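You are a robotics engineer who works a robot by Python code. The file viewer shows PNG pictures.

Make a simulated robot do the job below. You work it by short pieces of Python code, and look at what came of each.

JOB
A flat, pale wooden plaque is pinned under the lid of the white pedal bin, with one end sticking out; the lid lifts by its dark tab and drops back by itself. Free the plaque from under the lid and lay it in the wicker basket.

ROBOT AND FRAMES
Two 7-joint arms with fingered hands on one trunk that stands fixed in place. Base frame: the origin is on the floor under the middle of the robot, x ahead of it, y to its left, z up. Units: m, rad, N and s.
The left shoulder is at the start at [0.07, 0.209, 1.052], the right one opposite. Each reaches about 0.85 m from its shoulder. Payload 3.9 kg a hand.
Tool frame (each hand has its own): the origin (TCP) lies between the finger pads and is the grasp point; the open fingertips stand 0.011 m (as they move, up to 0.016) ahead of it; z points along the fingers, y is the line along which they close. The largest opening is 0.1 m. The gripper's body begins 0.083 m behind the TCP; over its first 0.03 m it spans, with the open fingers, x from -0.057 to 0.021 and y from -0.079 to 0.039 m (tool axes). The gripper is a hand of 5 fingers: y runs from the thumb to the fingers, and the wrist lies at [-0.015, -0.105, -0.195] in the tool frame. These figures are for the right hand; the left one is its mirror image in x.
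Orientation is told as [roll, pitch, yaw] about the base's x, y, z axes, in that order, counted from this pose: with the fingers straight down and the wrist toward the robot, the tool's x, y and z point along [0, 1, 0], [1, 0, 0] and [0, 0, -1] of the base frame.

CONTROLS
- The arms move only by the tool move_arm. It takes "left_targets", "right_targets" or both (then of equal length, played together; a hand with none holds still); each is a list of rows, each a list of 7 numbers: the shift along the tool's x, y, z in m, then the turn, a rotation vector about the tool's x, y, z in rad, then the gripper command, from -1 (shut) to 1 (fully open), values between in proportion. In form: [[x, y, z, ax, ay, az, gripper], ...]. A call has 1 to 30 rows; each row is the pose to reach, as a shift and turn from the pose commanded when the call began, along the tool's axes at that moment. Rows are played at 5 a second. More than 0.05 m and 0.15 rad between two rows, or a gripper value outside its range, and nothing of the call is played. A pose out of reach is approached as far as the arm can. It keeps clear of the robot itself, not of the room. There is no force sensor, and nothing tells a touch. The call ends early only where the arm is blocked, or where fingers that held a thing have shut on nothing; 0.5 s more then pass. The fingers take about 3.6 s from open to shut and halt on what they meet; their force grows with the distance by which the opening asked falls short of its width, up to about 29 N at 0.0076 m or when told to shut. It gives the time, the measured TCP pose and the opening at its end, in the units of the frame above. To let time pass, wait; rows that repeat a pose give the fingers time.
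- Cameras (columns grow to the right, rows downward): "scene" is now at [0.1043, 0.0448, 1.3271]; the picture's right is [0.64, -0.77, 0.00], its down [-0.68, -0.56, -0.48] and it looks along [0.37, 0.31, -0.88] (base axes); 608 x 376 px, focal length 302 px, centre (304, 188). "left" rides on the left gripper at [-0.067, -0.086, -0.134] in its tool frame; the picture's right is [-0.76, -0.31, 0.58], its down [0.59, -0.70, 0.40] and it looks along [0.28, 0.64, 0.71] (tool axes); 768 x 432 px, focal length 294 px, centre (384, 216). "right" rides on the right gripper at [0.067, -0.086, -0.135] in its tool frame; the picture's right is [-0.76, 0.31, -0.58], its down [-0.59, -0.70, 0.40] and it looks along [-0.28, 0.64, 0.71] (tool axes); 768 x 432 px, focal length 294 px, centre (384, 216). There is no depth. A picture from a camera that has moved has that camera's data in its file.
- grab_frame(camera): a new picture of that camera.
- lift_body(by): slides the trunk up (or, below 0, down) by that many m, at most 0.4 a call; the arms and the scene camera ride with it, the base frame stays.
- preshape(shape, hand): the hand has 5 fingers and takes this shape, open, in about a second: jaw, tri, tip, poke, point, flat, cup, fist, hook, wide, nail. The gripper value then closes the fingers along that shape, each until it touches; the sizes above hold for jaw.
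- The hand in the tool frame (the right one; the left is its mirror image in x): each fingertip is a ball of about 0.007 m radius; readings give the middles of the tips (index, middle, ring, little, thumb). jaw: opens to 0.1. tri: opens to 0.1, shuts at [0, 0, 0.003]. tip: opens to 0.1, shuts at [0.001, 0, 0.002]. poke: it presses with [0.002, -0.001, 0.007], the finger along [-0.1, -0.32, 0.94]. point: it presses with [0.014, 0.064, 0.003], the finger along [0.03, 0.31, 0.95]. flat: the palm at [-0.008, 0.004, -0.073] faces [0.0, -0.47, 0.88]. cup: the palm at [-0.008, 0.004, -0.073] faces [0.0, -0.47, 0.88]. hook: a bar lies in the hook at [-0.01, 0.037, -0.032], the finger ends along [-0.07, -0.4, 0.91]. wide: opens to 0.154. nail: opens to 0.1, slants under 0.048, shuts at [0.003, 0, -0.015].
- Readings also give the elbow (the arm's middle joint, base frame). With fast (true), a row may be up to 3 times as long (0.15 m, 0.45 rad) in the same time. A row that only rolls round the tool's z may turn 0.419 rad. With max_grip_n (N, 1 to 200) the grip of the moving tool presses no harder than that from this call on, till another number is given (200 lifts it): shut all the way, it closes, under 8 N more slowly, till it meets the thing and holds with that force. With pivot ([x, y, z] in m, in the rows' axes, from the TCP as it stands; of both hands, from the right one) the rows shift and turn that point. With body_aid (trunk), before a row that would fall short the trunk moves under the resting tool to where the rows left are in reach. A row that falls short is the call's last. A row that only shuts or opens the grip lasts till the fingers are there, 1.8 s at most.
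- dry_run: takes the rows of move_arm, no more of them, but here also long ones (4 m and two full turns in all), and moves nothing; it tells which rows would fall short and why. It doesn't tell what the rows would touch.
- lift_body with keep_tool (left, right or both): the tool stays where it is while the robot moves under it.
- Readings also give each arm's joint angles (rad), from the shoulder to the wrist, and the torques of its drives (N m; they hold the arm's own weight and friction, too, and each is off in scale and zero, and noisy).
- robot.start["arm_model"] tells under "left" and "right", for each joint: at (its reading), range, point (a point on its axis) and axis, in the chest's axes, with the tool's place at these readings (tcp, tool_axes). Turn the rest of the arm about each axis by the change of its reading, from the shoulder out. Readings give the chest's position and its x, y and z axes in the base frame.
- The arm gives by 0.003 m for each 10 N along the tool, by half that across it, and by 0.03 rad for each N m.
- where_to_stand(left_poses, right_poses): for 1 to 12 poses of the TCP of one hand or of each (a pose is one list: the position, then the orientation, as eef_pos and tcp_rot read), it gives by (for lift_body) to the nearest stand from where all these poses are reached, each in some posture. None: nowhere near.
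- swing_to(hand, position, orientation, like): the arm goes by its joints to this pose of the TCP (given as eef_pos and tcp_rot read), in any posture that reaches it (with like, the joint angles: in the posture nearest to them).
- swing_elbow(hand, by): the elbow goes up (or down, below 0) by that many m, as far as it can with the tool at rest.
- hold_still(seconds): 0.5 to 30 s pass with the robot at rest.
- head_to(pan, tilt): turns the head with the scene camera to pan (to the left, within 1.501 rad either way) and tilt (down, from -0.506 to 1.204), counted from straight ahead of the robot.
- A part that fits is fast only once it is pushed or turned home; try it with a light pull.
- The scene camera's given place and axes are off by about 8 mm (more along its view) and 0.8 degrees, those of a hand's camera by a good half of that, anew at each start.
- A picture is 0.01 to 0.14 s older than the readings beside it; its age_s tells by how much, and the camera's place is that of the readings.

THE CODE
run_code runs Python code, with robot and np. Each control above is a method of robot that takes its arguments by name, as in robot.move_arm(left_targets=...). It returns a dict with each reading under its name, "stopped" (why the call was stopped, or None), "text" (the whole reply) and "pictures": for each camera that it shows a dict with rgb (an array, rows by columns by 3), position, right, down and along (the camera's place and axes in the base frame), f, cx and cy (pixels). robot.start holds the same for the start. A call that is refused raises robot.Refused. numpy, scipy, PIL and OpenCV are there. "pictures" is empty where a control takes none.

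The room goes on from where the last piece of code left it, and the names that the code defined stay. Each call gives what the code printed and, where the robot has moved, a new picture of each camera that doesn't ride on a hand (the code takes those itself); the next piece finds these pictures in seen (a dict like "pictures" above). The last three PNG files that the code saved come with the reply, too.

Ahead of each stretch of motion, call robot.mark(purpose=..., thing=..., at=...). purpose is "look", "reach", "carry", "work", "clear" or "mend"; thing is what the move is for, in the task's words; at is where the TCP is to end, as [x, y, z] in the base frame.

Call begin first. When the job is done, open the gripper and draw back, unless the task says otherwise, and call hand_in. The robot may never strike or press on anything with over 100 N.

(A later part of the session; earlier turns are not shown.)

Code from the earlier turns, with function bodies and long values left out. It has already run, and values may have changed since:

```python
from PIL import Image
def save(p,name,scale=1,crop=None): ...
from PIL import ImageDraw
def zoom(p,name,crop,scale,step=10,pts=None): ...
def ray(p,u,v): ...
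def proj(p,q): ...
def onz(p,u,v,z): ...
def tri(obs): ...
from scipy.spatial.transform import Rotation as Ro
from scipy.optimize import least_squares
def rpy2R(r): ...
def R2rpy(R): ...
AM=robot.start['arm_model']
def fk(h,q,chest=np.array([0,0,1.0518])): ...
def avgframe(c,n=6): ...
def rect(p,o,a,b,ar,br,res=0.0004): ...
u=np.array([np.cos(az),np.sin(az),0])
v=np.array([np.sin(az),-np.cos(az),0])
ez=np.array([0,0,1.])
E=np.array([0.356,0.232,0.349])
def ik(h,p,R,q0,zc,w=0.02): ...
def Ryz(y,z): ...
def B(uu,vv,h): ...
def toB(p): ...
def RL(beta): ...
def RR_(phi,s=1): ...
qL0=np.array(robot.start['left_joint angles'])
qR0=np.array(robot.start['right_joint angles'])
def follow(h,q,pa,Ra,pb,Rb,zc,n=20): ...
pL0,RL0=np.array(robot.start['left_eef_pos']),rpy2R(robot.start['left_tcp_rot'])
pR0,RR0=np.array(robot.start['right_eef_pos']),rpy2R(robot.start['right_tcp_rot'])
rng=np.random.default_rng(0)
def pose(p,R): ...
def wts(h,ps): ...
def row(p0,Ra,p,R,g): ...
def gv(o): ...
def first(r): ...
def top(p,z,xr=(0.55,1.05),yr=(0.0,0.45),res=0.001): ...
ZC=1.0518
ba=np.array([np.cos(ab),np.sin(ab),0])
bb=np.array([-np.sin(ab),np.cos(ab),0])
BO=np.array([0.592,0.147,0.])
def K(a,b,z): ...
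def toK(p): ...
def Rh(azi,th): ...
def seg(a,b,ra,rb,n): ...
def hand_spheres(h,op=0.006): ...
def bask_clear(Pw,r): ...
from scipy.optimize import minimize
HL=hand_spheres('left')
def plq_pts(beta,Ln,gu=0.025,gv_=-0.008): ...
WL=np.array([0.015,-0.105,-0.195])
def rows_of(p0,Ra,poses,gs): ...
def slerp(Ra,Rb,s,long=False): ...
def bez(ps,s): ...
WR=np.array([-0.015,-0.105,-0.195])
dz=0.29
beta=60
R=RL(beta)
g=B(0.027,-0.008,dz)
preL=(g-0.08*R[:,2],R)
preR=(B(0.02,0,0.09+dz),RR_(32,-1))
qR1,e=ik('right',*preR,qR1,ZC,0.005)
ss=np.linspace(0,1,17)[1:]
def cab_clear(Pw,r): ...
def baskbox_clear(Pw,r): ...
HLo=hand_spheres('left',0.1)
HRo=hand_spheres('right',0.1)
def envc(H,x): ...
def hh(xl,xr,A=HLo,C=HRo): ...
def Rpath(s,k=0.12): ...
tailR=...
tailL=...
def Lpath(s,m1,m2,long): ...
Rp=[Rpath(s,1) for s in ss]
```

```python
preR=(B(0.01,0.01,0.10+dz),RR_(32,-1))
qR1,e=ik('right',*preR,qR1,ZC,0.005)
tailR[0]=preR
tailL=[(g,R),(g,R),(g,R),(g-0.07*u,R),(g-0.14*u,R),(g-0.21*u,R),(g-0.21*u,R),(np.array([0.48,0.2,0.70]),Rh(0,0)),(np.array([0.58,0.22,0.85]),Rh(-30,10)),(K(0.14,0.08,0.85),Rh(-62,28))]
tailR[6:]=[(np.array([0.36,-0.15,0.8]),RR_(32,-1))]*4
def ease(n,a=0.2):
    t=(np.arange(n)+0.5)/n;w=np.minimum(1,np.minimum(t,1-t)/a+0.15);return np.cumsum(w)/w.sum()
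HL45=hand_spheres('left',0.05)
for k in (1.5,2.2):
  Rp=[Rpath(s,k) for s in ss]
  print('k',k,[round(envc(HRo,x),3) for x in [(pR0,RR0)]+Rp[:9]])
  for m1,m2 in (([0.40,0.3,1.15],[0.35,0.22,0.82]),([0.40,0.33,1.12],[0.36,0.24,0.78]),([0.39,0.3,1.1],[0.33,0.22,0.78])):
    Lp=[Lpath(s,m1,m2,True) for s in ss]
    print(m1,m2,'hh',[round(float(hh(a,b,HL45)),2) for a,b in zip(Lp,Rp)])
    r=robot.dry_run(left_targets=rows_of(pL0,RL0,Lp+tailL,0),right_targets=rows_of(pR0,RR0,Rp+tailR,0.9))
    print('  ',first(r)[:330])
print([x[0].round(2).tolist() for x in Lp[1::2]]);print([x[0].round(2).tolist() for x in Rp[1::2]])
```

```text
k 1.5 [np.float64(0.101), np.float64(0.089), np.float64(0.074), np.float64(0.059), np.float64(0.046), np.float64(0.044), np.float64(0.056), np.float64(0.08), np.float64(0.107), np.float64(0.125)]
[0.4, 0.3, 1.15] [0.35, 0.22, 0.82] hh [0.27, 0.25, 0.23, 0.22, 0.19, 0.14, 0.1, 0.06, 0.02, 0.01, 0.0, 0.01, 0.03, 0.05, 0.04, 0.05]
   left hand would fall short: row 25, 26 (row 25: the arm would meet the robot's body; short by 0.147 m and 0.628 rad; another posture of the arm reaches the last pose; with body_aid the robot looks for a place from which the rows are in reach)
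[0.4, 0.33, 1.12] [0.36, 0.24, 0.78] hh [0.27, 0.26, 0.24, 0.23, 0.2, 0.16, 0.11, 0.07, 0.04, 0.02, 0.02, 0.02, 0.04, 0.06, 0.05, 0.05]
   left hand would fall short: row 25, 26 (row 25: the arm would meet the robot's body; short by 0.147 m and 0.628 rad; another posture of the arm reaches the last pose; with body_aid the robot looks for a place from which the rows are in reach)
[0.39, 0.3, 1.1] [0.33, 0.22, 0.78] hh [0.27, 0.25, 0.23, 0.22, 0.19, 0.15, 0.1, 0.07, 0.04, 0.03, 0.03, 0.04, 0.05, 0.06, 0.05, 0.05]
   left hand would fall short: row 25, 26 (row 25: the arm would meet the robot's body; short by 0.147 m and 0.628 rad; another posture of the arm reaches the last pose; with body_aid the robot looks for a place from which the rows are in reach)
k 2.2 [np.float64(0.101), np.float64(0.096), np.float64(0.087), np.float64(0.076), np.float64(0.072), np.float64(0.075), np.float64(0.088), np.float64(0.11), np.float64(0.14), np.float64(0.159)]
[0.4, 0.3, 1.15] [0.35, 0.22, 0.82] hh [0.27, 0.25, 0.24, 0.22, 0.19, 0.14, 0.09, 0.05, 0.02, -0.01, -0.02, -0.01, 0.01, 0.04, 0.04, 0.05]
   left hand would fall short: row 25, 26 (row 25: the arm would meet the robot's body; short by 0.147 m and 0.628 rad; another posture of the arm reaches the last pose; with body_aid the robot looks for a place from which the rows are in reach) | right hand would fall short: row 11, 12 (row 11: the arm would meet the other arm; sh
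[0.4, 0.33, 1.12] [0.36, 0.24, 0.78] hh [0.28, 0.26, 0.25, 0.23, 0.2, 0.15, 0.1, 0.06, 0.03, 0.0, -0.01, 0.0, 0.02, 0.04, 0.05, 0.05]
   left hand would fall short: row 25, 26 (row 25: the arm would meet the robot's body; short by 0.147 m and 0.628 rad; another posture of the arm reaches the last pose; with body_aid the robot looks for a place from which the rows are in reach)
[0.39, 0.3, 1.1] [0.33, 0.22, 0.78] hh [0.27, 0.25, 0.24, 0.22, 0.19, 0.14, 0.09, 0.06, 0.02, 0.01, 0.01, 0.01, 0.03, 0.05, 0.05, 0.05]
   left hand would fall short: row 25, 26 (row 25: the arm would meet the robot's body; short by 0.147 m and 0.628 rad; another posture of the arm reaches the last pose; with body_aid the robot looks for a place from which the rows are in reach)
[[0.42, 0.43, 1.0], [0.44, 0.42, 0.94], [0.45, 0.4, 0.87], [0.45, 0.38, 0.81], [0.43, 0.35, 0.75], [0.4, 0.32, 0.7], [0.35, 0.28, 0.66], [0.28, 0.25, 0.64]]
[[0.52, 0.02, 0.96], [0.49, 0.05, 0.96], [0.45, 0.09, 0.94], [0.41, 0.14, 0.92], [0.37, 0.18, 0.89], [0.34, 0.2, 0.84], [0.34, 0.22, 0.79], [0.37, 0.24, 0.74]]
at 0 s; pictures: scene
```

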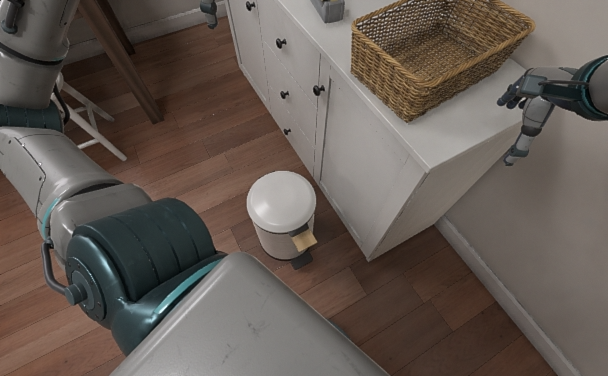

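```python
def allsol(h,p,R,zc=ZC,n=60):
    rg=np.array(AM[h]['range']);out=[]
    for k in range(n):
        q,e=ik(h,p,R,rng.uniform(rg[:,0],rg[:,1]),zc,0.002)
        if e<0.005 and all(np.abs(q-o).max()>0.3 for o in out): out.append(q)
    out.sort(key=lambda q:(q[5]>0,q[4]))
    for q in out: print('   ',q.round(2),fk(h,q,np.array([0,0,zc]))[2][3].round(2))
print('basket');allsol('left',K(0.14,0.08,0.85),Rh(-62,28),1.15)
print('pre');allsol('left',*preL)
print('pulled');allsol('left',g-0.14*u,R)
```

```text
basket
    [ 1.19 -0.01 -2.52  0.43 -2.76 -1.74  2.32] [0.35 0.22 1.07]
    [ 1.19  0.27  2.52  0.43 -1.6  -1.6   2.48] [0.34 0.27 1.07]
    [ 1.25  0.32  2.2   0.43 -1.33 -1.53  2.47] [0.34 0.28 1.08]
    [ 1.4   0.36  1.51  0.43 -0.74 -1.37  2.4 ] [0.35 0.28 1.1 ]
    [ 1.5   0.33  1.03  0.43 -0.29 -1.28  2.3 ] [0.35 0.28 1.12]
    [ 1.58  0.26  0.59  0.43  0.16 -1.24  2.2 ] [0.35 0.27 1.13]
    [ 1.62  0.13 -0.01  0.43  0.82 -1.26  2.08] [0.36 0.25 1.13]
    [ 1.59  0.02 -0.47  0.43  1.35 -1.34  2.03] [0.36 0.23 1.13]
    [ 1.55 -0.03 -0.78  0.43  1.69 -1.41  2.02] [0.36 0.22 1.12]
    [ 1.33 -0.1  -1.82  0.43  2.81 -1.65  2.17] [0.35 0.21 1.09]
    [ 1.61  0.08 -0.21  0.43 -2.81  1.29 -1.81] [0.36 0.24 1.13]
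    [ 1.52 -0.06 -0.93  0.43 -2.11  1.44 -1.94] [0.36 0.22 1.12]
    [ 1.23 -0.05 -2.3   0.43 -0.89  1.73 -1.92] [0.35 0.22 1.07]
    [ 1.19  0.27  2.51  0.43  0.59  1.6  -1.61] [0.34 0.27 1.07]
    [ 1.3   0.34  1.95  0.43  1.18  1.47 -1.54] [0.34 0.28 1.08]
    [ 1.41  0.36  1.45  0.43  1.69  1.36 -1.52] [0.35 0.28 1.1 ]
    [ 1.48  0.34  1.14  0.43  2.01  1.3  -1.54] [0.35 0.28 1.11]
    [ 1.58  0.26  0.6   0.43  2.6   1.24 -1.62] [0.35 0.27 1.13]
pre
    [ 1.29  0.59  0.21  2.32 -2.64 -2.29  0.42] [0.3  0.36 0.96]
    [ 1.35  0.2   0.08  2.32 -2.25 -2.4   0.85] [0.34 0.26 0.96]
    [ 1.36 -0.22 -0.04  2.32 -1.98 -2.31  1.16] [0.34 0.15 0.96]
    [ 1.98  2.52 -0.23  2.32  2.24 -0.8  -1.34] [-0.14  0.37  0.93]
    [ 2.15  2.18 -0.45  2.32  2.39 -1.13 -1.05] [-0.06  0.44  0.93]
    [ 2.51  1.95 -0.85  2.32  2.57 -1.39 -0.8 ] [0.01 0.47 0.94]
    [-0.59  1.2   2.25  2.32  2.58 -1.41 -0.79] [0.02 0.47 0.94]
    [ 0.37  1.27  1.25  2.32  2.81 -1.68 -0.5 ] [0.1  0.48 0.94]
    [ 2.3   2.05 -0.62  2.32 -1.37  1.27  1.52] [-0.02  0.46  0.94]
    [-0.84  1.1   2.52  2.32 -1.37  1.28  1.52] [-0.02  0.46  0.94]
    [ 2.67  1.91 -1.01  2.32 -1.36  1.45  1.56] [0.03 0.47 0.94]
    [-0.47  1.23  2.13  2.32 -1.36  1.45  1.56] [0.03 0.47 0.94]
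    [ 0.21  1.28  1.42  2.32 -1.35  1.64  1.61] [0.09 0.48 0.94]
    [ 0.53  1.25  1.08  2.32 -1.35  1.73  1.63] [0.12 0.47 0.94]
    [ 0.9   1.13  0.69  2.32 -1.33  1.88  1.67] [0.17 0.46 0.95]
    [ 1.98  2.52 -0.23  2.32 -1.32  0.8   1.38] [-0.14  0.37  0.93]
    [ 1.2   0.84  0.34  2.32 -1.26  2.13  1.77] [0.25 0.42 0.95]
pulled
    [ 0.77  0.71  0.96  2.21 -2.81 -2.21 -0.22] [0.22 0.38 0.87]
    [ 1.05  0.5   0.69  2.21 -2.46 -2.37  0.15] [0.29 0.33 0.9 ]
    [ 1.41 -0.1   0.37  2.21 -1.94 -2.27  0.71] [0.35 0.17 0.98]
    [-0.82  0.42  2.52  2.21  2.3  -1.07 -1.5 ] [-0.11  0.31  0.85]
    [ 2.54  2.52 -0.83  2.21  2.48 -1.33 -1.28] [-0.05  0.36  0.84]
    [-0.45  0.72  2.16  2.21  2.59 -1.48 -1.15] [-0.02  0.38  0.84]
    [-0.11  0.83  1.83  2.21  2.81 -1.72 -0.91] [0.05 0.4  0.84]
    [-0.82  0.42  2.52  2.21 -1.42  1.07  1.06] [-0.11  0.31  0.85]
    [-0.15  0.83  1.87  2.21 -1.38  1.7   1.18] [0.05 0.4  0.84]
    [ 0.95  0.6   0.8   2.21 -1.17  2.31  1.44] [0.26 0.35 0.89]
    [ 1.35  0.03  0.41  2.21 -0.59  2.33  2.05] [0.35 0.2  0.96]
    [ 1.49 -0.35  0.3   2.21 -0.13  2.09  2.53] [0.33 0.1  1.  ]
at 0 s; pictures: none, as the robot has not moved
```

```python
m1,m2=[0.39,0.31,1.1],[0.33,0.22,0.76]
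def Rpath(s,k=1):
    p,Rm,_=fk('right',qR0+(qR1-qR0)*s)
    return p+4*s*(1-s)*np.array([-0.05,-0.085,0.0])*k,Rm
Rp=[Rpath(s) for s in ss];Lp=[Lpath(s,m1,m2,True) for s in ss]
print('env',[round(float(envc(HRo,x)),3) for x in Rp[:9]])
print('hh',[round(float(hh(a,b,HL45)),2) for a,b in zip(Lp,Rp)])
print([x[0].round(2).tolist() for x in Rp[1::2]])
for tl in ([([0.33,0.12,0.66],Rh(-45,0)),([0.42,0.12,0.86],Rh(-70,5)),([0.66,0.18,0.88],Rh(-66,22)),(K(0.14,0.08,0.735),Rh(-62,28))],
           [([0.36,0.14,0.68],Rh(-30,0)),([0.44,0.16,0.86],Rh(-60,5)),([0.66,0.18,0.88],Rh(-62,22)),(K(0.14,0.08,0.735),Rh(-62,28))]):
    tailR[6:]=[(np.array([0.36,-0.25,0.8]),RR_(32,-1))]*5
    r=robot.dry_run(left_targets=rows_of(pL0,RL0,Lp+tailL[:7]+tl,0),right_targets=rows_of(pR0,RR0,Rp+tailR,0.9))
    print('  ',first(r)[:330])
```

```text
env [0.095, 0.085, 0.073, 0.058, 0.043, 0.035, 0.041, 0.062, 0.09]
hh [0.28, 0.27, 0.26, 0.26, 0.24, 0.2, 0.16, 0.12, 0.1, 0.08, 0.07, 0.06, 0.07, 0.08, 0.06, 0.05]
[[0.56, 0.01, 0.96], [0.55, 0.04, 0.96], [0.53, 0.08, 0.94], [0.49, 0.12, 0.92], [0.45, 0.16, 0.89], [0.41, 0.19, 0.84], [0.38, 0.21, 0.79], [0.37, 0.24, 0.74]]
   left hand would fall short: row 25, 26, 27 (row 25: joint 2, 5 at its end (1 is at the shoulder); short by 0.221 m and 0.75 rad; another posture of the arm reaches the last pose; with body_aid the robot looks for a place from which the rows are in reach)
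   left hand would fall short: row 25, 26, 27 (row 25: the arm would meet the robot's body; short by 0.174 m and 0.785 rad; another posture of the arm reaches the last pose; with body_aid the robot looks for a place from which the rows are in reach)
at 0 s; pictures: scene
```

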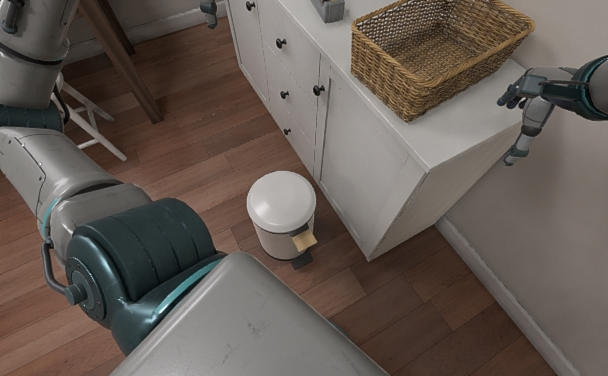

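```python
def Rpath(s,k=1):
    p,Rm,_=fk('right',qR0+(qR1-qR0)*s)
    return p+bez([[0,0,0],[-0.17,-0.09,0],[-0.03,-0.12,0],[0,0,0]],s),Rm
Rp=[Rpath(s) for s in ss]
print('env',[round(float(envc(HRo,x)),3) for x in Rp[:9]])
print('hh',[round(float(hh(a,b,HL45)),2) for a,b in zip(Lp,Rp)])
print([x[0].round(2).tolist() for x in Rp[1::2]])
for tl in ([([0.42,0.08,0.68],Rh(15,0)),([0.52,0.10,0.90],Rh(15,10)),([0.66,0.16,0.90],Rh(0,22)),([0.72,0.18,0.88],Rh(-62,28)),(K(0.14,0.08,0.735),Rh(-62,28))],
           [([0.42,0.10,0.68],Rh(35,10)),([0.50,0.12,0.90],Rh(35,20)),([0.66,0.16,0.90],Rh(10,28)),([0.72,0.18,0.88],Rh(-62,28)),(K(0.14,0.08,0.735),Rh(-62,28))],
           [([0.42,0.10,0.66],Rh(10,20)),([0.48,0.15,0.90],Rh(0,35)),([0.62,0.16,0.92],Rh(-30,30)),([0.72,0.18,0.88],Rh(-62,28)),(K(0.14,0.08,0.735),Rh(-62,28))]):
    tailR[6:]=[(np.array([0.36,-0.25,0.8]),RR_(32,-1))]*6
    r=robot.dry_run(left_targets=rows_of(pL0,RL0,Lp+tailL[:7]+tl,0),right_targets=rows_of(pR0,RR0,Rp+tailR,0.9))
    print('  ',first(r)[:330])
    q=qL0;pa,Ra=pL0,RL0
    for i,x in enumerate(Lp+tailL[:7]+tl):
        o=follow('left',q,np.array(pa),Ra,np.array(x[0]),x[1],ZC,2 if i<16 else 8);q=o[-1][0];pa,Ra=x
        if i in(15,16,20) or i>=22: print('      ',i+1,q.round(2),round(max(y[1] for y in o),3))
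```

```text
env [0.096, 0.086, 0.074, 0.063, 0.055, 0.056, 0.066, 0.085, 0.108]
hh [0.27, 0.26, 0.25, 0.24, 0.22, 0.17, 0.14, 0.11, 0.08, 0.07, 0.06, 0.06, 0.07, 0.08, 0.06, 0.05]
[[0.53, 0.01, 0.96], [0.52, 0.04, 0.96], [0.5, 0.08, 0.94], [0.47, 0.13, 0.92], [0.44, 0.16, 0.89], [0.41, 0.19, 0.84], [0.38, 0.21, 0.79], [0.37, 0.24, 0.74]]
   left hand would fall short: row 27, 28 (row 27: joint 3, 7 at its end (1 is at the shoulder); short by 0.014 m and 0.262 rad; another posture of the arm reaches the last pose; with body_aid the robot looks for a place from which the rows are in reach)
       16 [ 1.26  0.7   0.26  2.32 -2.77 -2.23  0.28] 0.0
       17 [ 1.52  0.59  0.19  2.26 -2.77 -1.91  0.21] 0.0
       21 [ 1.08  0.48  0.67  2.21 -2.42 -2.38  0.19] 0.0
       23 [ 0.85  0.36  0.87  2.11 -2.3  -2.59  0.2 ] 0.0
       24 [ 1.22  0.42  0.96  2.08 -2.24 -2.18 -0.09] 0.0
       25 [ 1.68  0.71  1.43  2.23 -1.62 -2.   -0.69] 0.0
       26 [ 1.59  0.8   1.6   1.72 -1.54 -1.54 -1.72] 0.0
       27 [ 1.14  0.47  2.52  1.14 -1.34 -2.13 -2.95] 0.444
       28 [ 1.2   0.63  1.83  1.2  -1.57 -1.33 -2.95] 0.893
   left hand would fall short: row 27, 28 (row 27: joint 3, 7 at its end (1 is at the shoulder); short by 0.014 m and 0.262 rad; another posture of the arm reaches the last pose; with body_aid the robot looks for a place from which the rows are in reach)
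       16 [ 1.26  0.7   0.26  2.32 -2.77 -2.23  0.28] 0.0
       17 [ 1.52  0.59  0.19  2.26 -2.77 -1.91  0.21] 0.0
       21 [ 1.08  0.48  0.67  2.21 -2.42 -2.38  0.19] 0.0
       23 [ 0.85  0.36  0.87  2.11 -2.3  -2.59  0.2 ] 0.0
       24 [ 1.05  0.47  1.29  2.01 -1.91 -2.35  0.02] 0.0
       25 [ 1.48  0.62  1.7   2.09 -1.16 -2.48 -0.23] 0.0
       26 [ 1.26  0.61  2.08  1.59 -1.53 -2.03 -1.49] 0.0
       27 [ 1.14  0.47  2.52  1.14 -1.34 -2.13 -2.95] 0.444
       28 [ 1.2   0.63  1.83  1.2  -1.57 -1.33 -2.95] 0.893
   left hand would fall short: row 27, 28 (row 27: joint 3, 7 at its end (1 is at the shoulder); short by 0.029 m and 0.209 rad; another posture of the arm reaches the last pose; with body_aid the robot looks for a place from which the rows are in reach)
       16 [ 1.26  0.7   0.26  2.32 -2.77 -2.23  0.28] 0.0
       17 [ 1.52  0.59  0.19  2.26 -2.77 -1.91  0.21] 0.0
       21 [ 1.08  0.48  0.67  2.21 -2.42 -2.38  0.19] 0.0
       23 [ 0.85  0.36  0.87  2.11 -2.3  -2.59  0.2 ] 0.0
       24 [ 1.42  0.59  0.93  2.19 -2.2  -1.63 -0.5 ] 0.0
       25 [ 2.    1.02  1.28  2.26 -1.14 -1.66 -1.4 ] 0.0
       26 [ 1.81  0.95  1.44  1.76 -1.12 -1.44 -2.43] 0.0
       27 [ 1.14  0.47  2.52  1.14 -1.34 -2.13 -2.95] 0.444
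       28 [ 1.2   0.63  1.83  1.2  -1.57 -1.33 -2.95] 0.893
at 0 s; pictures: scene
```

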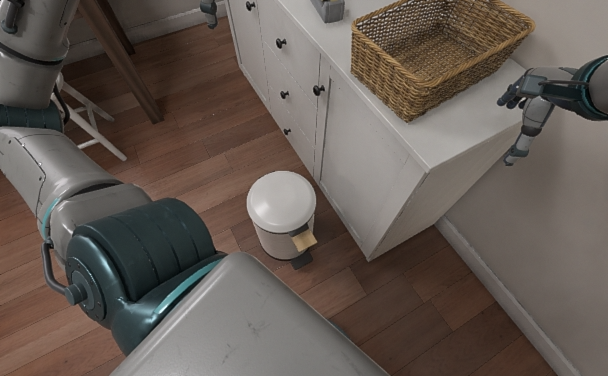

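```python
qL1,e=ik('left',*preL,np.array([0.6,1.2,1.0,2.32,-1.35,1.75,1.63]),ZC,0.005)
def jpath(qa,qb,c,s): return qa+(qb-qa)*s+4*s*(1-s)*(c[:7]+c[7:]*(2*s-1))
def optpath(h,qa,qb,extra=None,wj=0.1,n=12,zc=ZC):
    sN=np.linspace(0,1,n+1);ch=np.array([0,0,zc]);rg=np.array(AM[h]['range'])
    def f(c):
        Q=np.array([jpath(qa,qb,c,s) for s in sN]);X=[fk(h,q,ch)[:2] for q in Q]
        r=[np.diff([x[0] for x in X],axis=0).ravel()*4,np.ravel([Ro.from_matrix(a[1].T@b[1]).as_rotvec() for a,b in zip(X[:-1],X[1:])]),np.diff(Q,axis=0).ravel()*wj,3*np.maximum(0,np.maximum(Q-rg[:,1]+0.15,rg[:,0]+0.15-Q)).ravel()]
        if extra: r.append(np.ravel([extra(s,x) for s,x in zip(sN,X)]))
        return np.concatenate(r)
    return least_squares(f,np.zeros(14),max_nfev=25).x
qP,e=ik('left',g-0.21*u,R,np.array([0.5,0.7,1.3,2.1,-1.3,2.0,1.3]),ZC,0.005)
over=(K(0.14,0.09,0.89),Rh(-62,28))
qO,e=ik('left',*over,np.array([1.6,0.5,1.5,0.9,-0.9,-1.4,2.5]),ZC,0.005);print(qP.round(2),qO.round(2))
for wj in (0.25,0.6):
    cL=optpath('left',qL0,qL1,lambda s,x:[20*max(0,0.06-hh(x,Rpath(s),HL45))*(s<0.9),20*max(0,0.08-envc(HL45,x))],wj)
    Lp=[fk('left',jpath(qL0,qL1,cL,s))[:2] for s in ss]
    print(cL.round(2));print([x[0].round(2).tolist() for x in Lp[1::2]])
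    print('hh',[round(float(hh(a,b,HL45)),2) for a,b in zip(Lp,Rp)],'rot',sum(Ro.from_matrix(a[1].T@b[1]).magnitude() for a,b in zip([(0,RL0)]+Lp[:-1],Lp)))
    c2=optpath('left',qP,qO,None,wj)
    tl=[fk('left',jpath(qP,qO,c2,s))[:2] for s in np.linspace(0,1,7)[1:]]+[(K(0.14,0.08,0.735),Rh(-62,28))]
    print([x[0].round(2).tolist() for x in tl])
    tailR[6:]=[(np.array([0.36,-0.25,0.8]),RR_(32,-1))]*8
    r=robot.dry_run(left_targets=rows_of(pL0,RL0,Lp+tailL[:7]+tl,0),right_targets=rows_of(pR0,RR0,Rp+tailR,0.9))
    print('  ',first(r)[:500])
```

```text
[ 0.36  0.59  1.31  2.11 -1.46  2.23  1.08] [ 1.61  0.45  1.56  0.56 -0.71 -1.63  2.63]
[-0.25  0.78  0.18  0.16 -0.13 -0.27  0.11 -0.11  0.05 -0.35 -0.02 -0.08
  0.03  0.09]
[[0.39, 0.43, 1.0], [0.38, 0.42, 0.93], [0.38, 0.4, 0.87], [0.37, 0.37, 0.81], [0.36, 0.35, 0.76], [0.34, 0.33, 0.71], [0.31, 0.3, 0.67], [0.28, 0.25, 0.64]]
hh [0.31, 0.33, 0.34, 0.33, 0.3, 0.27, 0.23, 0.2, 0.18, 0.16, 0.14, 0.12, 0.11, 0.09, 0.07, 0.05] rot 2.9996538967471347
[[0.37, 0.1, 0.66], [0.46, 0.11, 0.68], [0.54, 0.13, 0.71], [0.63, 0.16, 0.76], [0.71, 0.2, 0.82], [0.75, 0.2, 0.89], [0.75, 0.19, 0.74]]
   left hand would fall short: row 13, 14, 15, 16, 17, 18, 19, 20, 21, 22, 23, 24, 25, 26, 27, 28, 29, 30 (row 13: joint 2, 7 at its end (1 is at the shoulder); short by 0.004 m and 0.035 rad; another posture of the arm reaches the last pose; with body_aid the robot looks for a place from which the rows are in reach)
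[-0.18  0.64  0.09  0.07 -0.1  -0.17  0.02 -0.13  0.04 -0.23  0.05 -0.
  0.06  0.03]
[[0.41, 0.43, 0.99], [0.41, 0.41, 0.92], [0.42, 0.38, 0.86], [0.41, 0.35, 0.8], [0.39, 0.33, 0.75], [0.36, 0.31, 0.71], [0.32, 0.29, 0.67], [0.28, 0.25, 0.64]]
hh [0.31, 0.33, 0.34, 0.32, 0.28, 0.25, 0.21, 0.19, 0.16, 0.15, 0.13, 0.12, 0.1, 0.08, 0.07, 0.05] rot 3.022334724126631
[[0.39, 0.09, 0.64], [0.49, 0.1, 0.66], [0.58, 0.12, 0.69], [0.66, 0.15, 0.74], [0.73, 0.18, 0.81], [0.75, 0.2, 0.89], [0.75, 0.19, 0.74]]
   every row is in reach
at 0 s; pictures: scene
```

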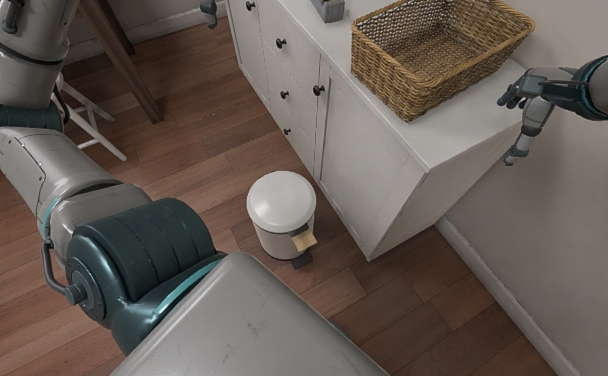

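```python
ok={}
for kk in (0.9,0.78,0.65):
    Lp=[fk('left',jpath(qL0,qL1,cL*kk,s))[:2] for s in ss]
    r=robot.dry_run(left_targets=rows_of(pL0,RL0,Lp+tailL[:7]+tl,0),right_targets=rows_of(pR0,RR0,Rp+tailR,0.9))
    ok[kk]='every row' in r['text']
    print(kk,min(hh(a,b,HL45) for a,b in zip(Lp,Rp)),min(envc(HLo,x) for x in Lp),first(r)[:200])
sE=ease(30,0.15)
Lp=[fk('left',jpath(qL0,qL1,cL*0.78,s))[:2] for s in sE];Rp=[Rpath(s) for s in sE]
LT=rows_of(pL0,RL0,Lp,list(np.linspace(1,gv(0.045),31)[1:]));RT=rows_of(pR0,RR0,Rp,gv(0.094))
for T in (LT,RT):
    d=np.diff(np.vstack([np.zeros(7),T]),axis=0);print(np.linalg.norm(d[:,:3],axis=1).max(),np.linalg.norm(d[:,3:6],axis=1).max())
r=robot.dry_run(left_targets=LT,right_targets=RT);print(first(r))
if all(ok.values()) and 'every row' in r['text']:
    robot.mark(purpose='reach',thing='the plaque (left hand) and the dark tab of the lid (right hand)',at=[float(x) for x in B(0.027,-0.008,0)])
    r=robot.preshape(shape='tip',hand='right');print(r['right_fingertips'])
    r=robot.move_arm(left_targets=LT,right_targets=RT);print(r['text']);last=r
```

```text
0.9 0.0504501830264705 0.16467991896247297 every row is in reach
0.78 0.0504501830264705 0.1412278782140161 every row is in reach
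0.65 0.0504501830264705 0.11724362437640307 every row is in reach
0.024262287236070837 0.13002242807449518
0.018053302369345558 0.09595088328149674
left hand would fall short: row 24, 25, 26, 27, 28, 29, 30 (row 24: joint 2, 7 at its end (1 is at the shoulder); short by 0.018 m and 0.122 rad; another posture of the arm reaches the last pose; with body_aid the robot looks for a place from which the rows are in reach)
at 0 s; pictures: scene
```

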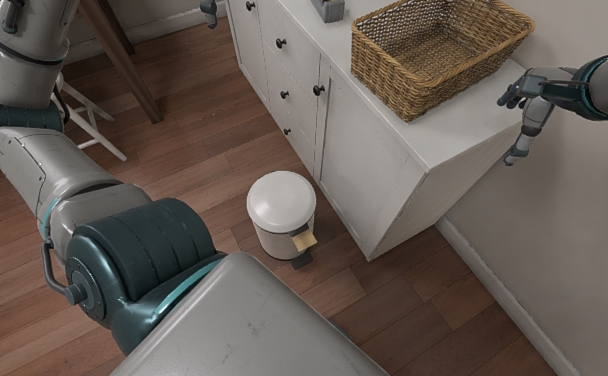

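```python
def test30(Lf,n=30,a=0.15):
    sE=ease(n,a);Lp=[Lf(s) for s in sE];Rp=[Rpath(s) for s in sE]
    r=robot.dry_run(left_targets=rows_of(pL0,RL0,Lp,0),right_targets=rows_of(pR0,RR0,Rp,gv(0.094)))
    return 'OK' if 'every row' in r['text'] else first(r)[28:110],Lp,Rp
for kk in (1,0.78,0.6,0.45,0.3,0.0):
    Lf=lambda s:fk('left',jpath(qL0,qL1,cL*kk,s))[:2]
    o=[test30(Lf,n)[0] for n in (24,27)];t,Lp_,Rp_=test30(Lf)
    print(kk,o,t,round(min(hh(a,b,HL45) for a,b in zip(Lp_,Rp_)),3),round(min(envc(HLo,x) for x in Lp_),3))
for off in ([0,0,-0.06],[0,0.06,-0.06],[0.06,0,-0.06],[0.06,0,0],[0,0.06,0],[0.08,0.06,-0.1]):
    def Lf(s):
        p,Rm,_=fk('left',jpath(qL0,qL1,cL*0.7,s));return p+6.75*s*s*(1-s)*np.array(off),Rm
    o=[test30(Lf,n)[0] for n in (24,27)];t,Lp_,Rp_=test30(Lf)
    print(off,o,t,round(min(hh(a,b,HL45) for a,b in zip(Lp_,Rp_)),3),round(min(envc(HLo,x) for x in Lp_),3))
```

```text
1 ['OK', 'OK'] OK 0.05 0.185
0.78 ['OK', 'OK'] OK 0.05 0.141
0.6 ['OK', 'OK'] OK 0.05 0.109
0.45 ['OK', 'OK'] OK 0.05 0.085
0.3 ['OK', 'OK'] OK 0.05 0.063
0.0 ['OK', 'OK'] OK 0.003 0.026
[0, 0, -0.06] ['OK', 'OK'] OK 0.05 0.127
[0, 0.06, -0.06] ['OK', 'OK'] OK 0.05 0.137
[0.06, 0, -0.06] ['OK', 'OK'] OK 0.05 0.087
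[0.06, 0, 0] ['row 19, 20, 21, 22, 23, 24 (row 19: joint 2, 7 at its end (1 is at the shoulder); ', 'row 22, 23, 24, 25, 26, 27 (row 22: joint 2, 7 at its end (1 is at the shoulder); '] row 24, 25, 26, 27, 28, 29, 30 (row 24: joint 2, 7 at its end (1 is at the shoulde 0.049 0.082
[0, 0.06, 0] ['OK', 'OK'] OK 0.05 0.137
[0.08, 0.06, -0.1] ['OK', 'OK'] OK 0.05 0.09
at 0 s; pictures: scene
```

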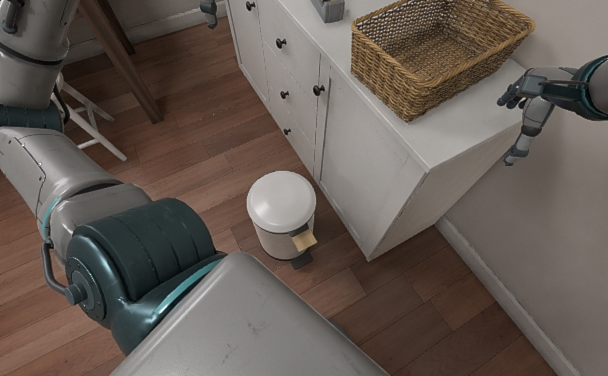

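```python
res={}
for kk in (0.7,0.55,0.4):
  for off in ((0,0,0),(-0.03,0,-0.04),(-0.03,0.03,-0.08),(0,0,-0.06)):
    def Lf(s):
        p,Rm,_=fk('left',jpath(qL0,qL1,cL*kk,s));return p+6.75*s*s*(1-s)*np.array(off),Rm
    o=[]
    for n in (28,30):
        sE=ease(n,0.15);Lp=[Lf(s) for s in sE];Rp=[Rpath(s) for s in sE]
        for gs in (list(np.linspace(1,gv(0.045),n+1)[1:]),gv(0.045)):
            o.append('every row' in robot.dry_run(left_targets=rows_of(pL0,RL0,Lp,gs),right_targets=rows_of(pR0,RR0,Rp,gv(0.094)))['text'])
    r=robot.dry_run(left_targets=rows_of(pL0,RL0,[Lf(s) for s in ss]+tailL[:7]+tl,0),right_targets=rows_of(pR0,RR0,[Rpath(s) for s in ss]+tailR,0.9))
    o.append('every row' in r['text']);res[kk,off]=o
    print(kk,off,o)
```

```text
0.7 (0, 0, 0) [False, True, False, True, True]
0.7 (-0.03, 0, -0.04) [False, True, False, True, False]
0.7 (-0.03, 0.03, -0.08) [True, False, True, False, False]
0.7 (0, 0, -0.06) [False, True, False, True, False]
0.55 (0, 0, 0) [False, True, False, True, True]
0.55 (-0.03, 0, -0.04) [False, True, False, True, False]
0.55 (-0.03, 0.03, -0.08) [True, False, True, False, False]
0.55 (0, 0, -0.06) [False, True, False, True, False]
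0.4 (0, 0, 0) [False, True, False, True, True]
0.4 (-0.03, 0, -0.04) [False, True, False, True, False]
0.4 (-0.03, 0.03, -0.08) [True, True, True, False, False]
0.4 (0, 0, -0.06) [False, True, False, True, False]
at 0 s; pictures: scene
```

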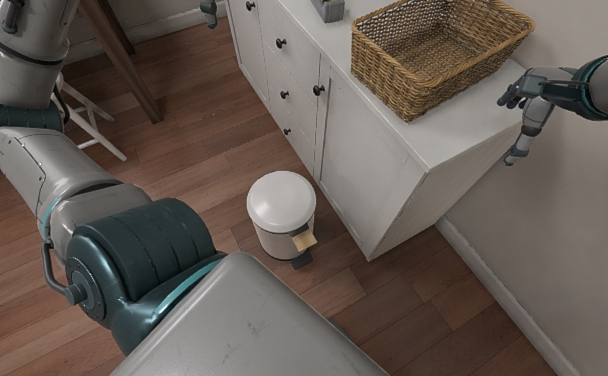

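```python
sE=ease(30,0.15)
Lp=[fk('left',jpath(qL0,qL1,cL*0.65,s))[:2] for s in sE];Rp=[Rpath(s) for s in sE]
LT=rows_of(pL0,RL0,Lp,gv(0.045));RT=rows_of(pR0,RR0,Rp,gv(0.094))
robot.mark(purpose='reach',thing='the plaque (left hand) and the dark tab of the lid (right hand)',at=[float(x) for x in B(0.027,-0.008,0)])
r=robot.preshape(shape='tip',hand='right');print(r['right_fingertips'])
r=robot.dry_run(left_targets=LT,right_targets=RT);print(first(r))
if 'every row' in r['text']:
    r=robot.move_arm(left_targets=LT,right_targets=RT);print(r['text']);last=r
    P1={c:avgframe(c,3) for c in ('left','right')}
    save(P1['left'],'l.png',1.5);save(P1['right'],'r.png',1.5)
```

```text
[[0.0011, 0.0554, -0.0001], [-0.0082, -0.0102, -0.0302], [-0.0241, -0.0147, -0.0351], [-0.035, -0.0137, -0.0411], [0.0001, -0.0577, 0.0027]]
every row is in reach
time: 8.6
left_eef_pos: [0.2795, 0.2483, 0.6394]
left_tcp_rot: [-2.079, 1.57, 1.224]
left_opening: 0.0441
left_shape: jaw
left_fingertips: [[-0.0057, 0.0291, 0.0034], [0.0103, 0.0294, 0.0029], [0.0271, 0.0315, 0.0015], [0.042, 0.0321, -0.0118], [-0.0002, -0.0299, 0.0028]]
left_joint angles: [0.642, 1.223, 0.967, 2.318, -1.34, 1.773, 1.635]
left_joint torques: [3.22, 5.39, 1.23, 5.61, -0.83, 0.06, -0.1]
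left_elbow: [0.13, 0.4718, 0.9423]
right_eef_pos: [0.3687, 0.2369, 0.7386]
right_tcp_rot: [-0.557, 0.002, 2.773]
right_opening: 0.0947
right_shape: tip
right_fingertips: [[0.0015, 0.0528, -0.0001], [-0.0088, -0.0123, -0.0317], [-0.0243, -0.0176, -0.0413], [-0.0346, -0.0162, -0.0489], [0.0002, -0.0547, 0.0034]]
right_joint angles: [1.812, -0.112, 0.913, 1.463, 0.122, -0.716, -2.265]
right_joint torques: [13.67, 1.74, 7.86, -2.94, 0.66, -0.02, 0.03]
right_elbow: [0.3518, -0.1559, 1.1002]
left joints allow a turn about the tool's z of: [2.269, -0.873]
right joints allow a turn about the tool's z of: [2.967, -0.873]
trunk travel left (down, up): [-0.693, 0.147]
chest position: [0.0005, 0.0004, 1.0503]
chest axes: [[1.0, 0.0, 0.0002], [0.0, 1.0, -0.0002], [-0.0002, 0.0002, 1.0]]
head pan, tilt: [0.691, 1.068]
at 9 s; pictures: scene, l.png, r.png
```

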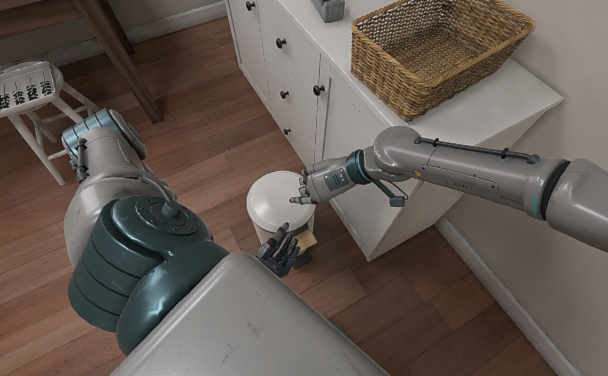

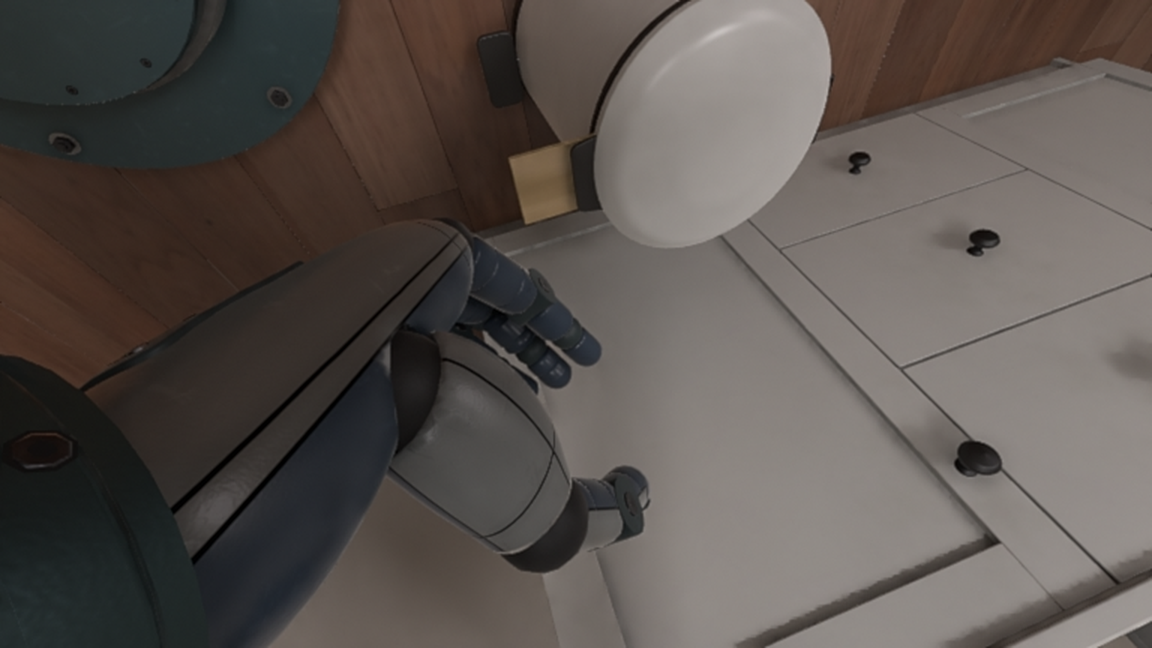

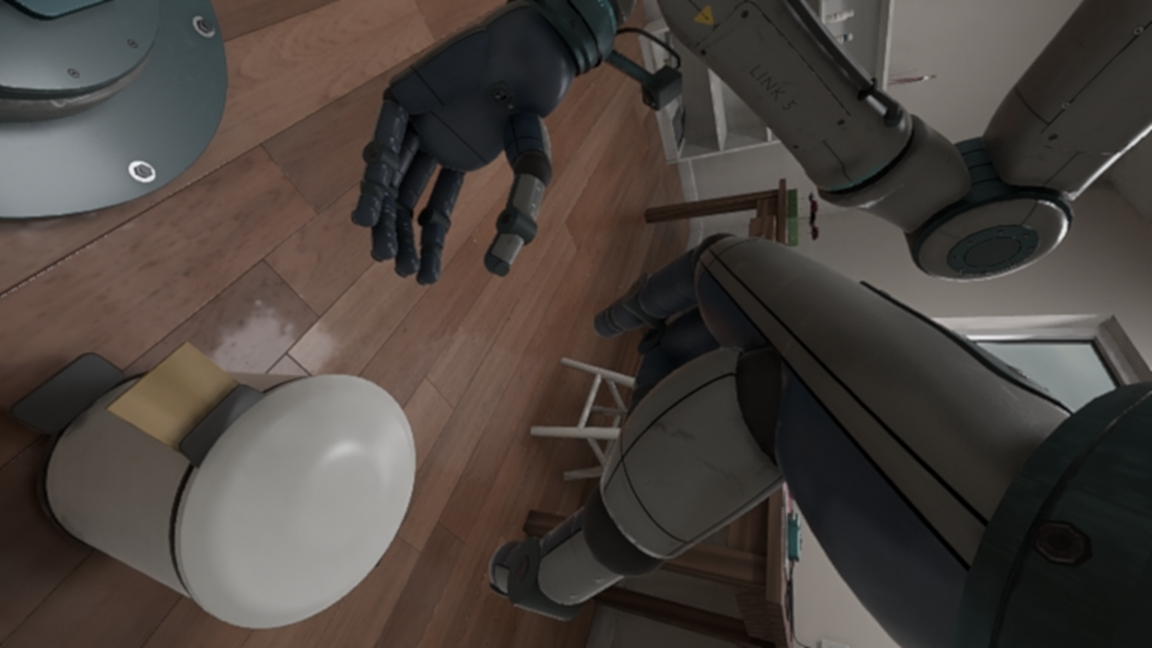

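```python
def bright(p,gam=0.6):
    q=dict(p);q['rgb']=(255*(p['rgb']/255.)**gam).astype(np.uint8);return q
S1=seen['scene']
zoom(bright(P1['left']),'l.png',(330,75,420,160),12)
zoom(bright(P1['right']),'r.png',(65,220,185,325),10)
```

```text
at 9 s; pictures: l.png, r.png
```

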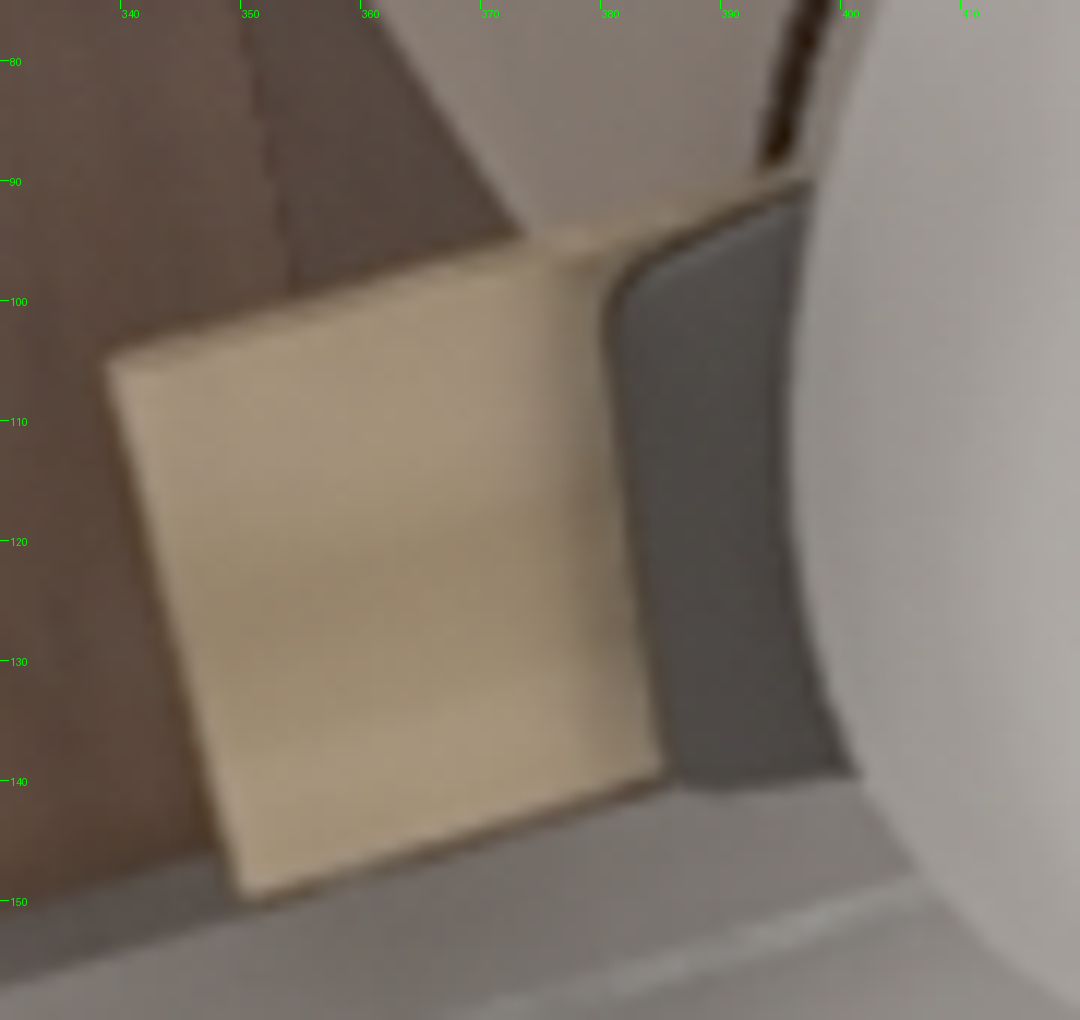

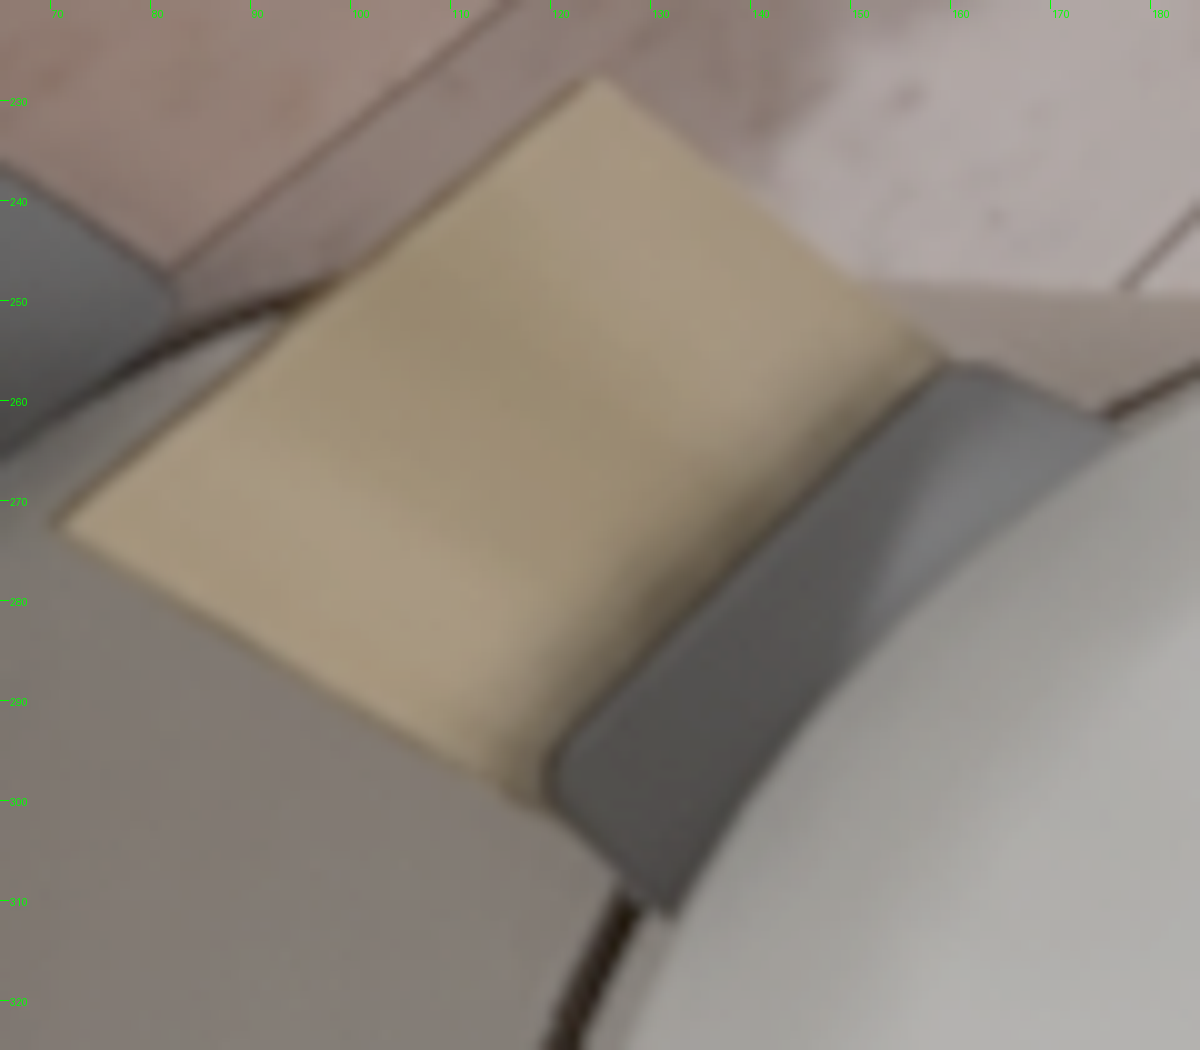

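```python
L1,R1=P1['left'],P1['right']
a=tri([(L1,350,150.3),(R1,71,272.6)]);b=tri([(L1,339,105.8),(R1,125,227.3)])
print(toB(a[0]),a[1],toB(b[0]),b[1])
for o in ([(L1,402,139.8),(R1,132.5,312)],[(L1,397.5,91.5),(R1,177.5,263)]):
    t=tri(o);print('tab root',toB(t[0]),t[1])
print('base',onz(L1,100,112,0.01),onz(L1,210,60,0.01),onz(R1,100,125,0.01))
if np.abs(toB((a[0]+b[0])/2)).max()<0.015:
    r=robot.lift_body(by=-0.29);print(r['text']);last=r
    P2={c:avgframe(c,3) for c in ('left','right')};L2,R2=P2['left'],P2['right']
    save(bright(L2,.7),'l.png',1.5);save(bright(R2,.7),'r.png',1.5)
```

```text
[0.0113 0.0384 0.0066] [array([-0.5,  0. ]), array([0.6, 0.5])] [ 0.0121 -0.032   0.003 ] [array([-0.4, -0. ]), array([0.3, 0.3])]
tab root [0.0913 0.0419 0.0129] [array([-1.1, -0.1]), array([1.1, 0.8])]
tab root [ 0.0909 -0.0346  0.0119] [array([-1.2, -0.1]), array([0.9, 0.8])]
base [ 0.2235 -0.1831  0.01  ] [0.2711 0.0629 0.01  ] [0.0962 0.2526 0.01  ]
time: 12.7
left_eef_pos: [0.2797, 0.2504, 0.3493]
left_tcp_rot: [-2.238, 1.568, 1.063]
left_opening: 0.0441
left_shape: jaw
left_fingertips: [[-0.0057, 0.0291, 0.0034], [0.0103, 0.0294, 0.0029], [0.0271, 0.0315, 0.0015], [0.042, 0.0321, -0.0118], [-0.0002, -0.0299, 0.0028]]
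left_joint angles: [0.642, 1.227, 0.97, 2.318, -1.339, 1.766, 1.637]
left_joint torques: [2.25, 5.13, 0.73, 5.06, -0.91, 0.1, -0.06]
left_elbow: [0.1286, 0.4748, 0.6531]
right_eef_pos: [0.3688, 0.2375, 0.4493]
right_tcp_rot: [-0.557, 0.001, 2.771]
right_opening: 0.0947
right_shape: tip
right_fingertips: [[0.0015, 0.0528, -0.0001], [-0.0088, -0.0123, -0.0317], [-0.0243, -0.0176, -0.0413], [-0.0346, -0.0162, -0.0489], [0.0002, -0.0547, 0.0034]]
right_joint angles: [1.808, -0.113, 0.911, 1.459, 0.127, -0.717, -2.271]
right_joint torques: [13.69, 1.24, 7.43, -3.89, 0.55, 0.17, 0.03]
right_elbow: [0.3488, -0.1545, 0.8108]
trunk travel left (down, up): [-0.403, 0.437]
chest position: [-0.0002, 0.001, 0.7612]
chest axes: [[1.0, 0.0, 0.0], [0.0, 1.0, 0.0], [0.0, 0.0, 1.0]]
head pan, tilt: [0.691, 1.068]
at 13 s; pictures: scene, l.png, r.png
```

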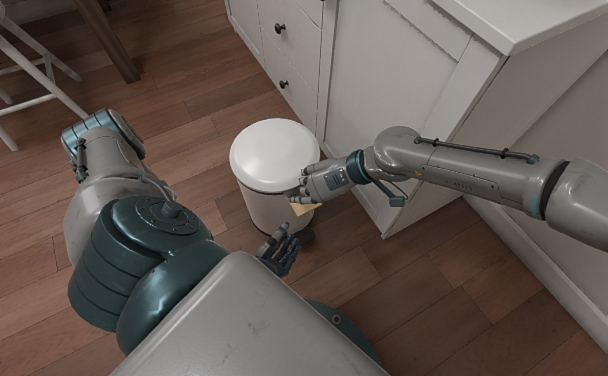

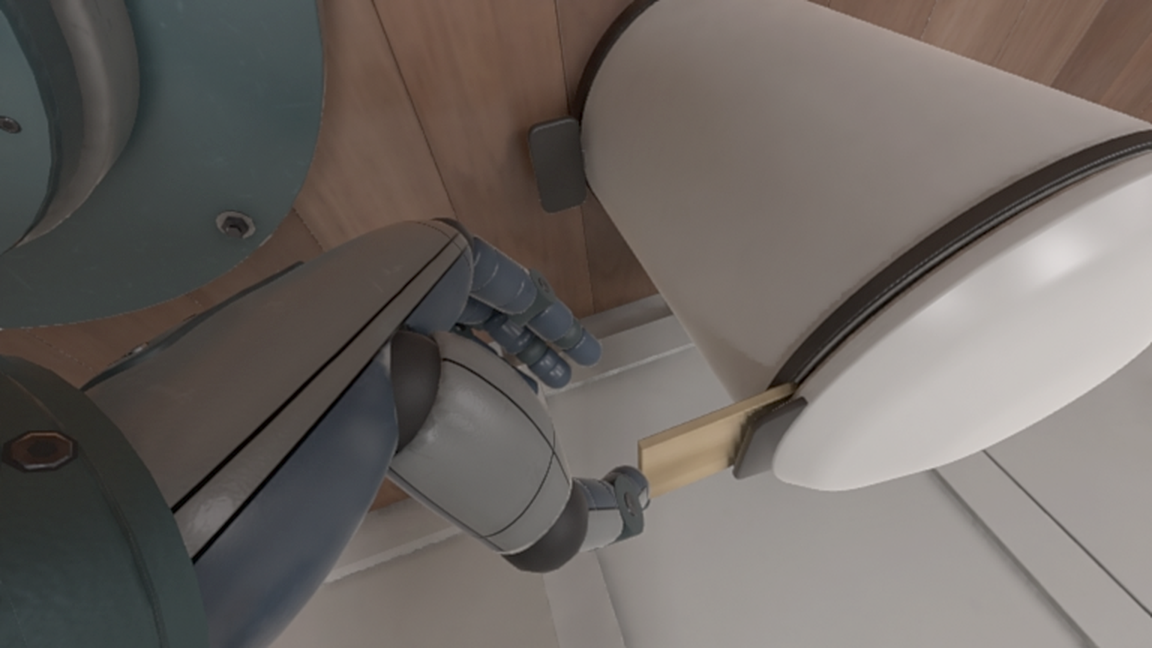

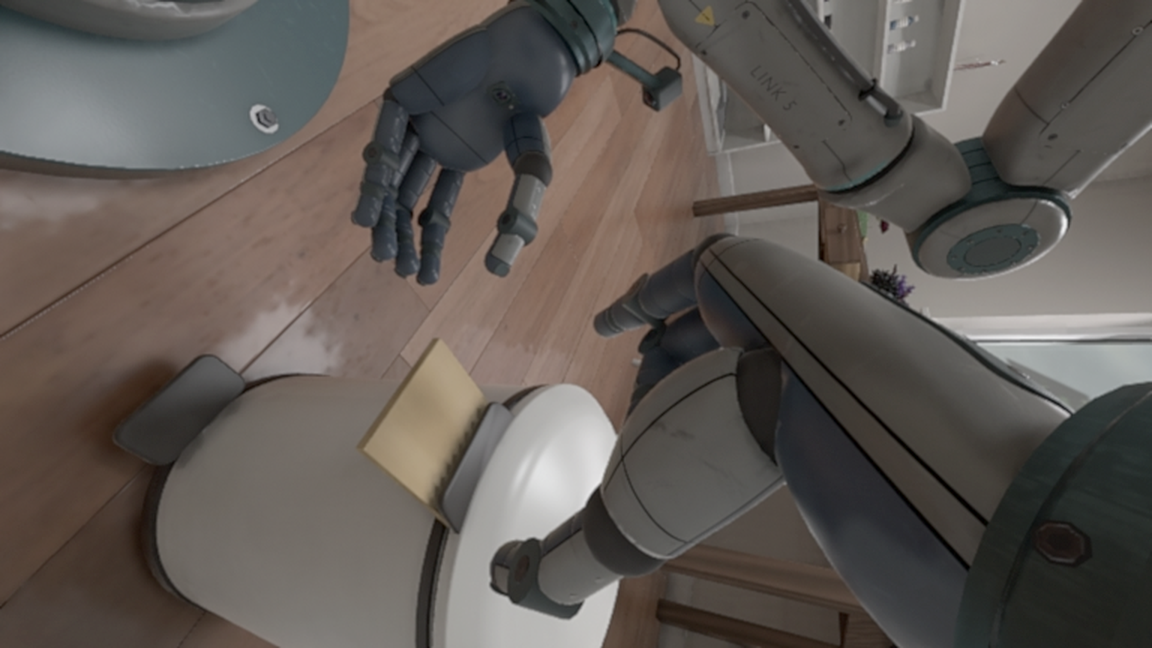

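```python
def state(r,h): return np.array(r[h+'_eef_pos']),rpy2R(r[h+'_tcp_rot'])
def tips(r,h):
    p,R=state(r,h);return p+np.array(r[h+'_fingertips'])@R.T
def zoom2(p,name,crop,scale,balls=(),pts=(),lines=(),gam=0.65,step=10):
    zoom(bright(p,gam),name,crop,scale,step)
    im=Image.open(name);d=ImageDraw.Draw(im)
    X=lambda q:(proj(p,q)-crop[:2])*scale
    for q in balls:
        z=(q-p['position'])@p['along']
        if z<0.02: continue
        c=X(q);rr=0.007*p['f']/z*scale;d.ellipse([*(c-rr),*(c+rr)],outline=(255,0,0))
    for q in pts: c=X(q);d.ellipse([*(c-2),*(c+2)],fill=(255,0,0))
    for l in lines: d.line([tuple(X(q)) for q in l],fill=(0,255,255))
    im.save(name)
r2=last
T2=np.vstack([tips(r2,'left'),tips(r2,'right')])
zoom2(L2,'l.png',(410,240,550,340),9,T2)
zoom2(R2,'r.png',(230,215,360,400),7,T2)
zoom2(R2,'a.png',(225,110,430,240),5,T2);zoom2(L2,'b.png',(330,200,460,350),5,T2)
def hcat(names,out):
    ims=[Image.open(n) for n in names];im=Image.new('RGB',(sum(i.width for i in ims),max(i.height for i in ims)));x=0
    for i in ims: im.paste(i,(x,0));x+=i.width
    import os
    for n in names: os.remove(n)
    im.save(out)
hcat(['a.png','b.png'],'c.png')
```

```text
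at 13 s; pictures: l.png, r.png, c.png
```

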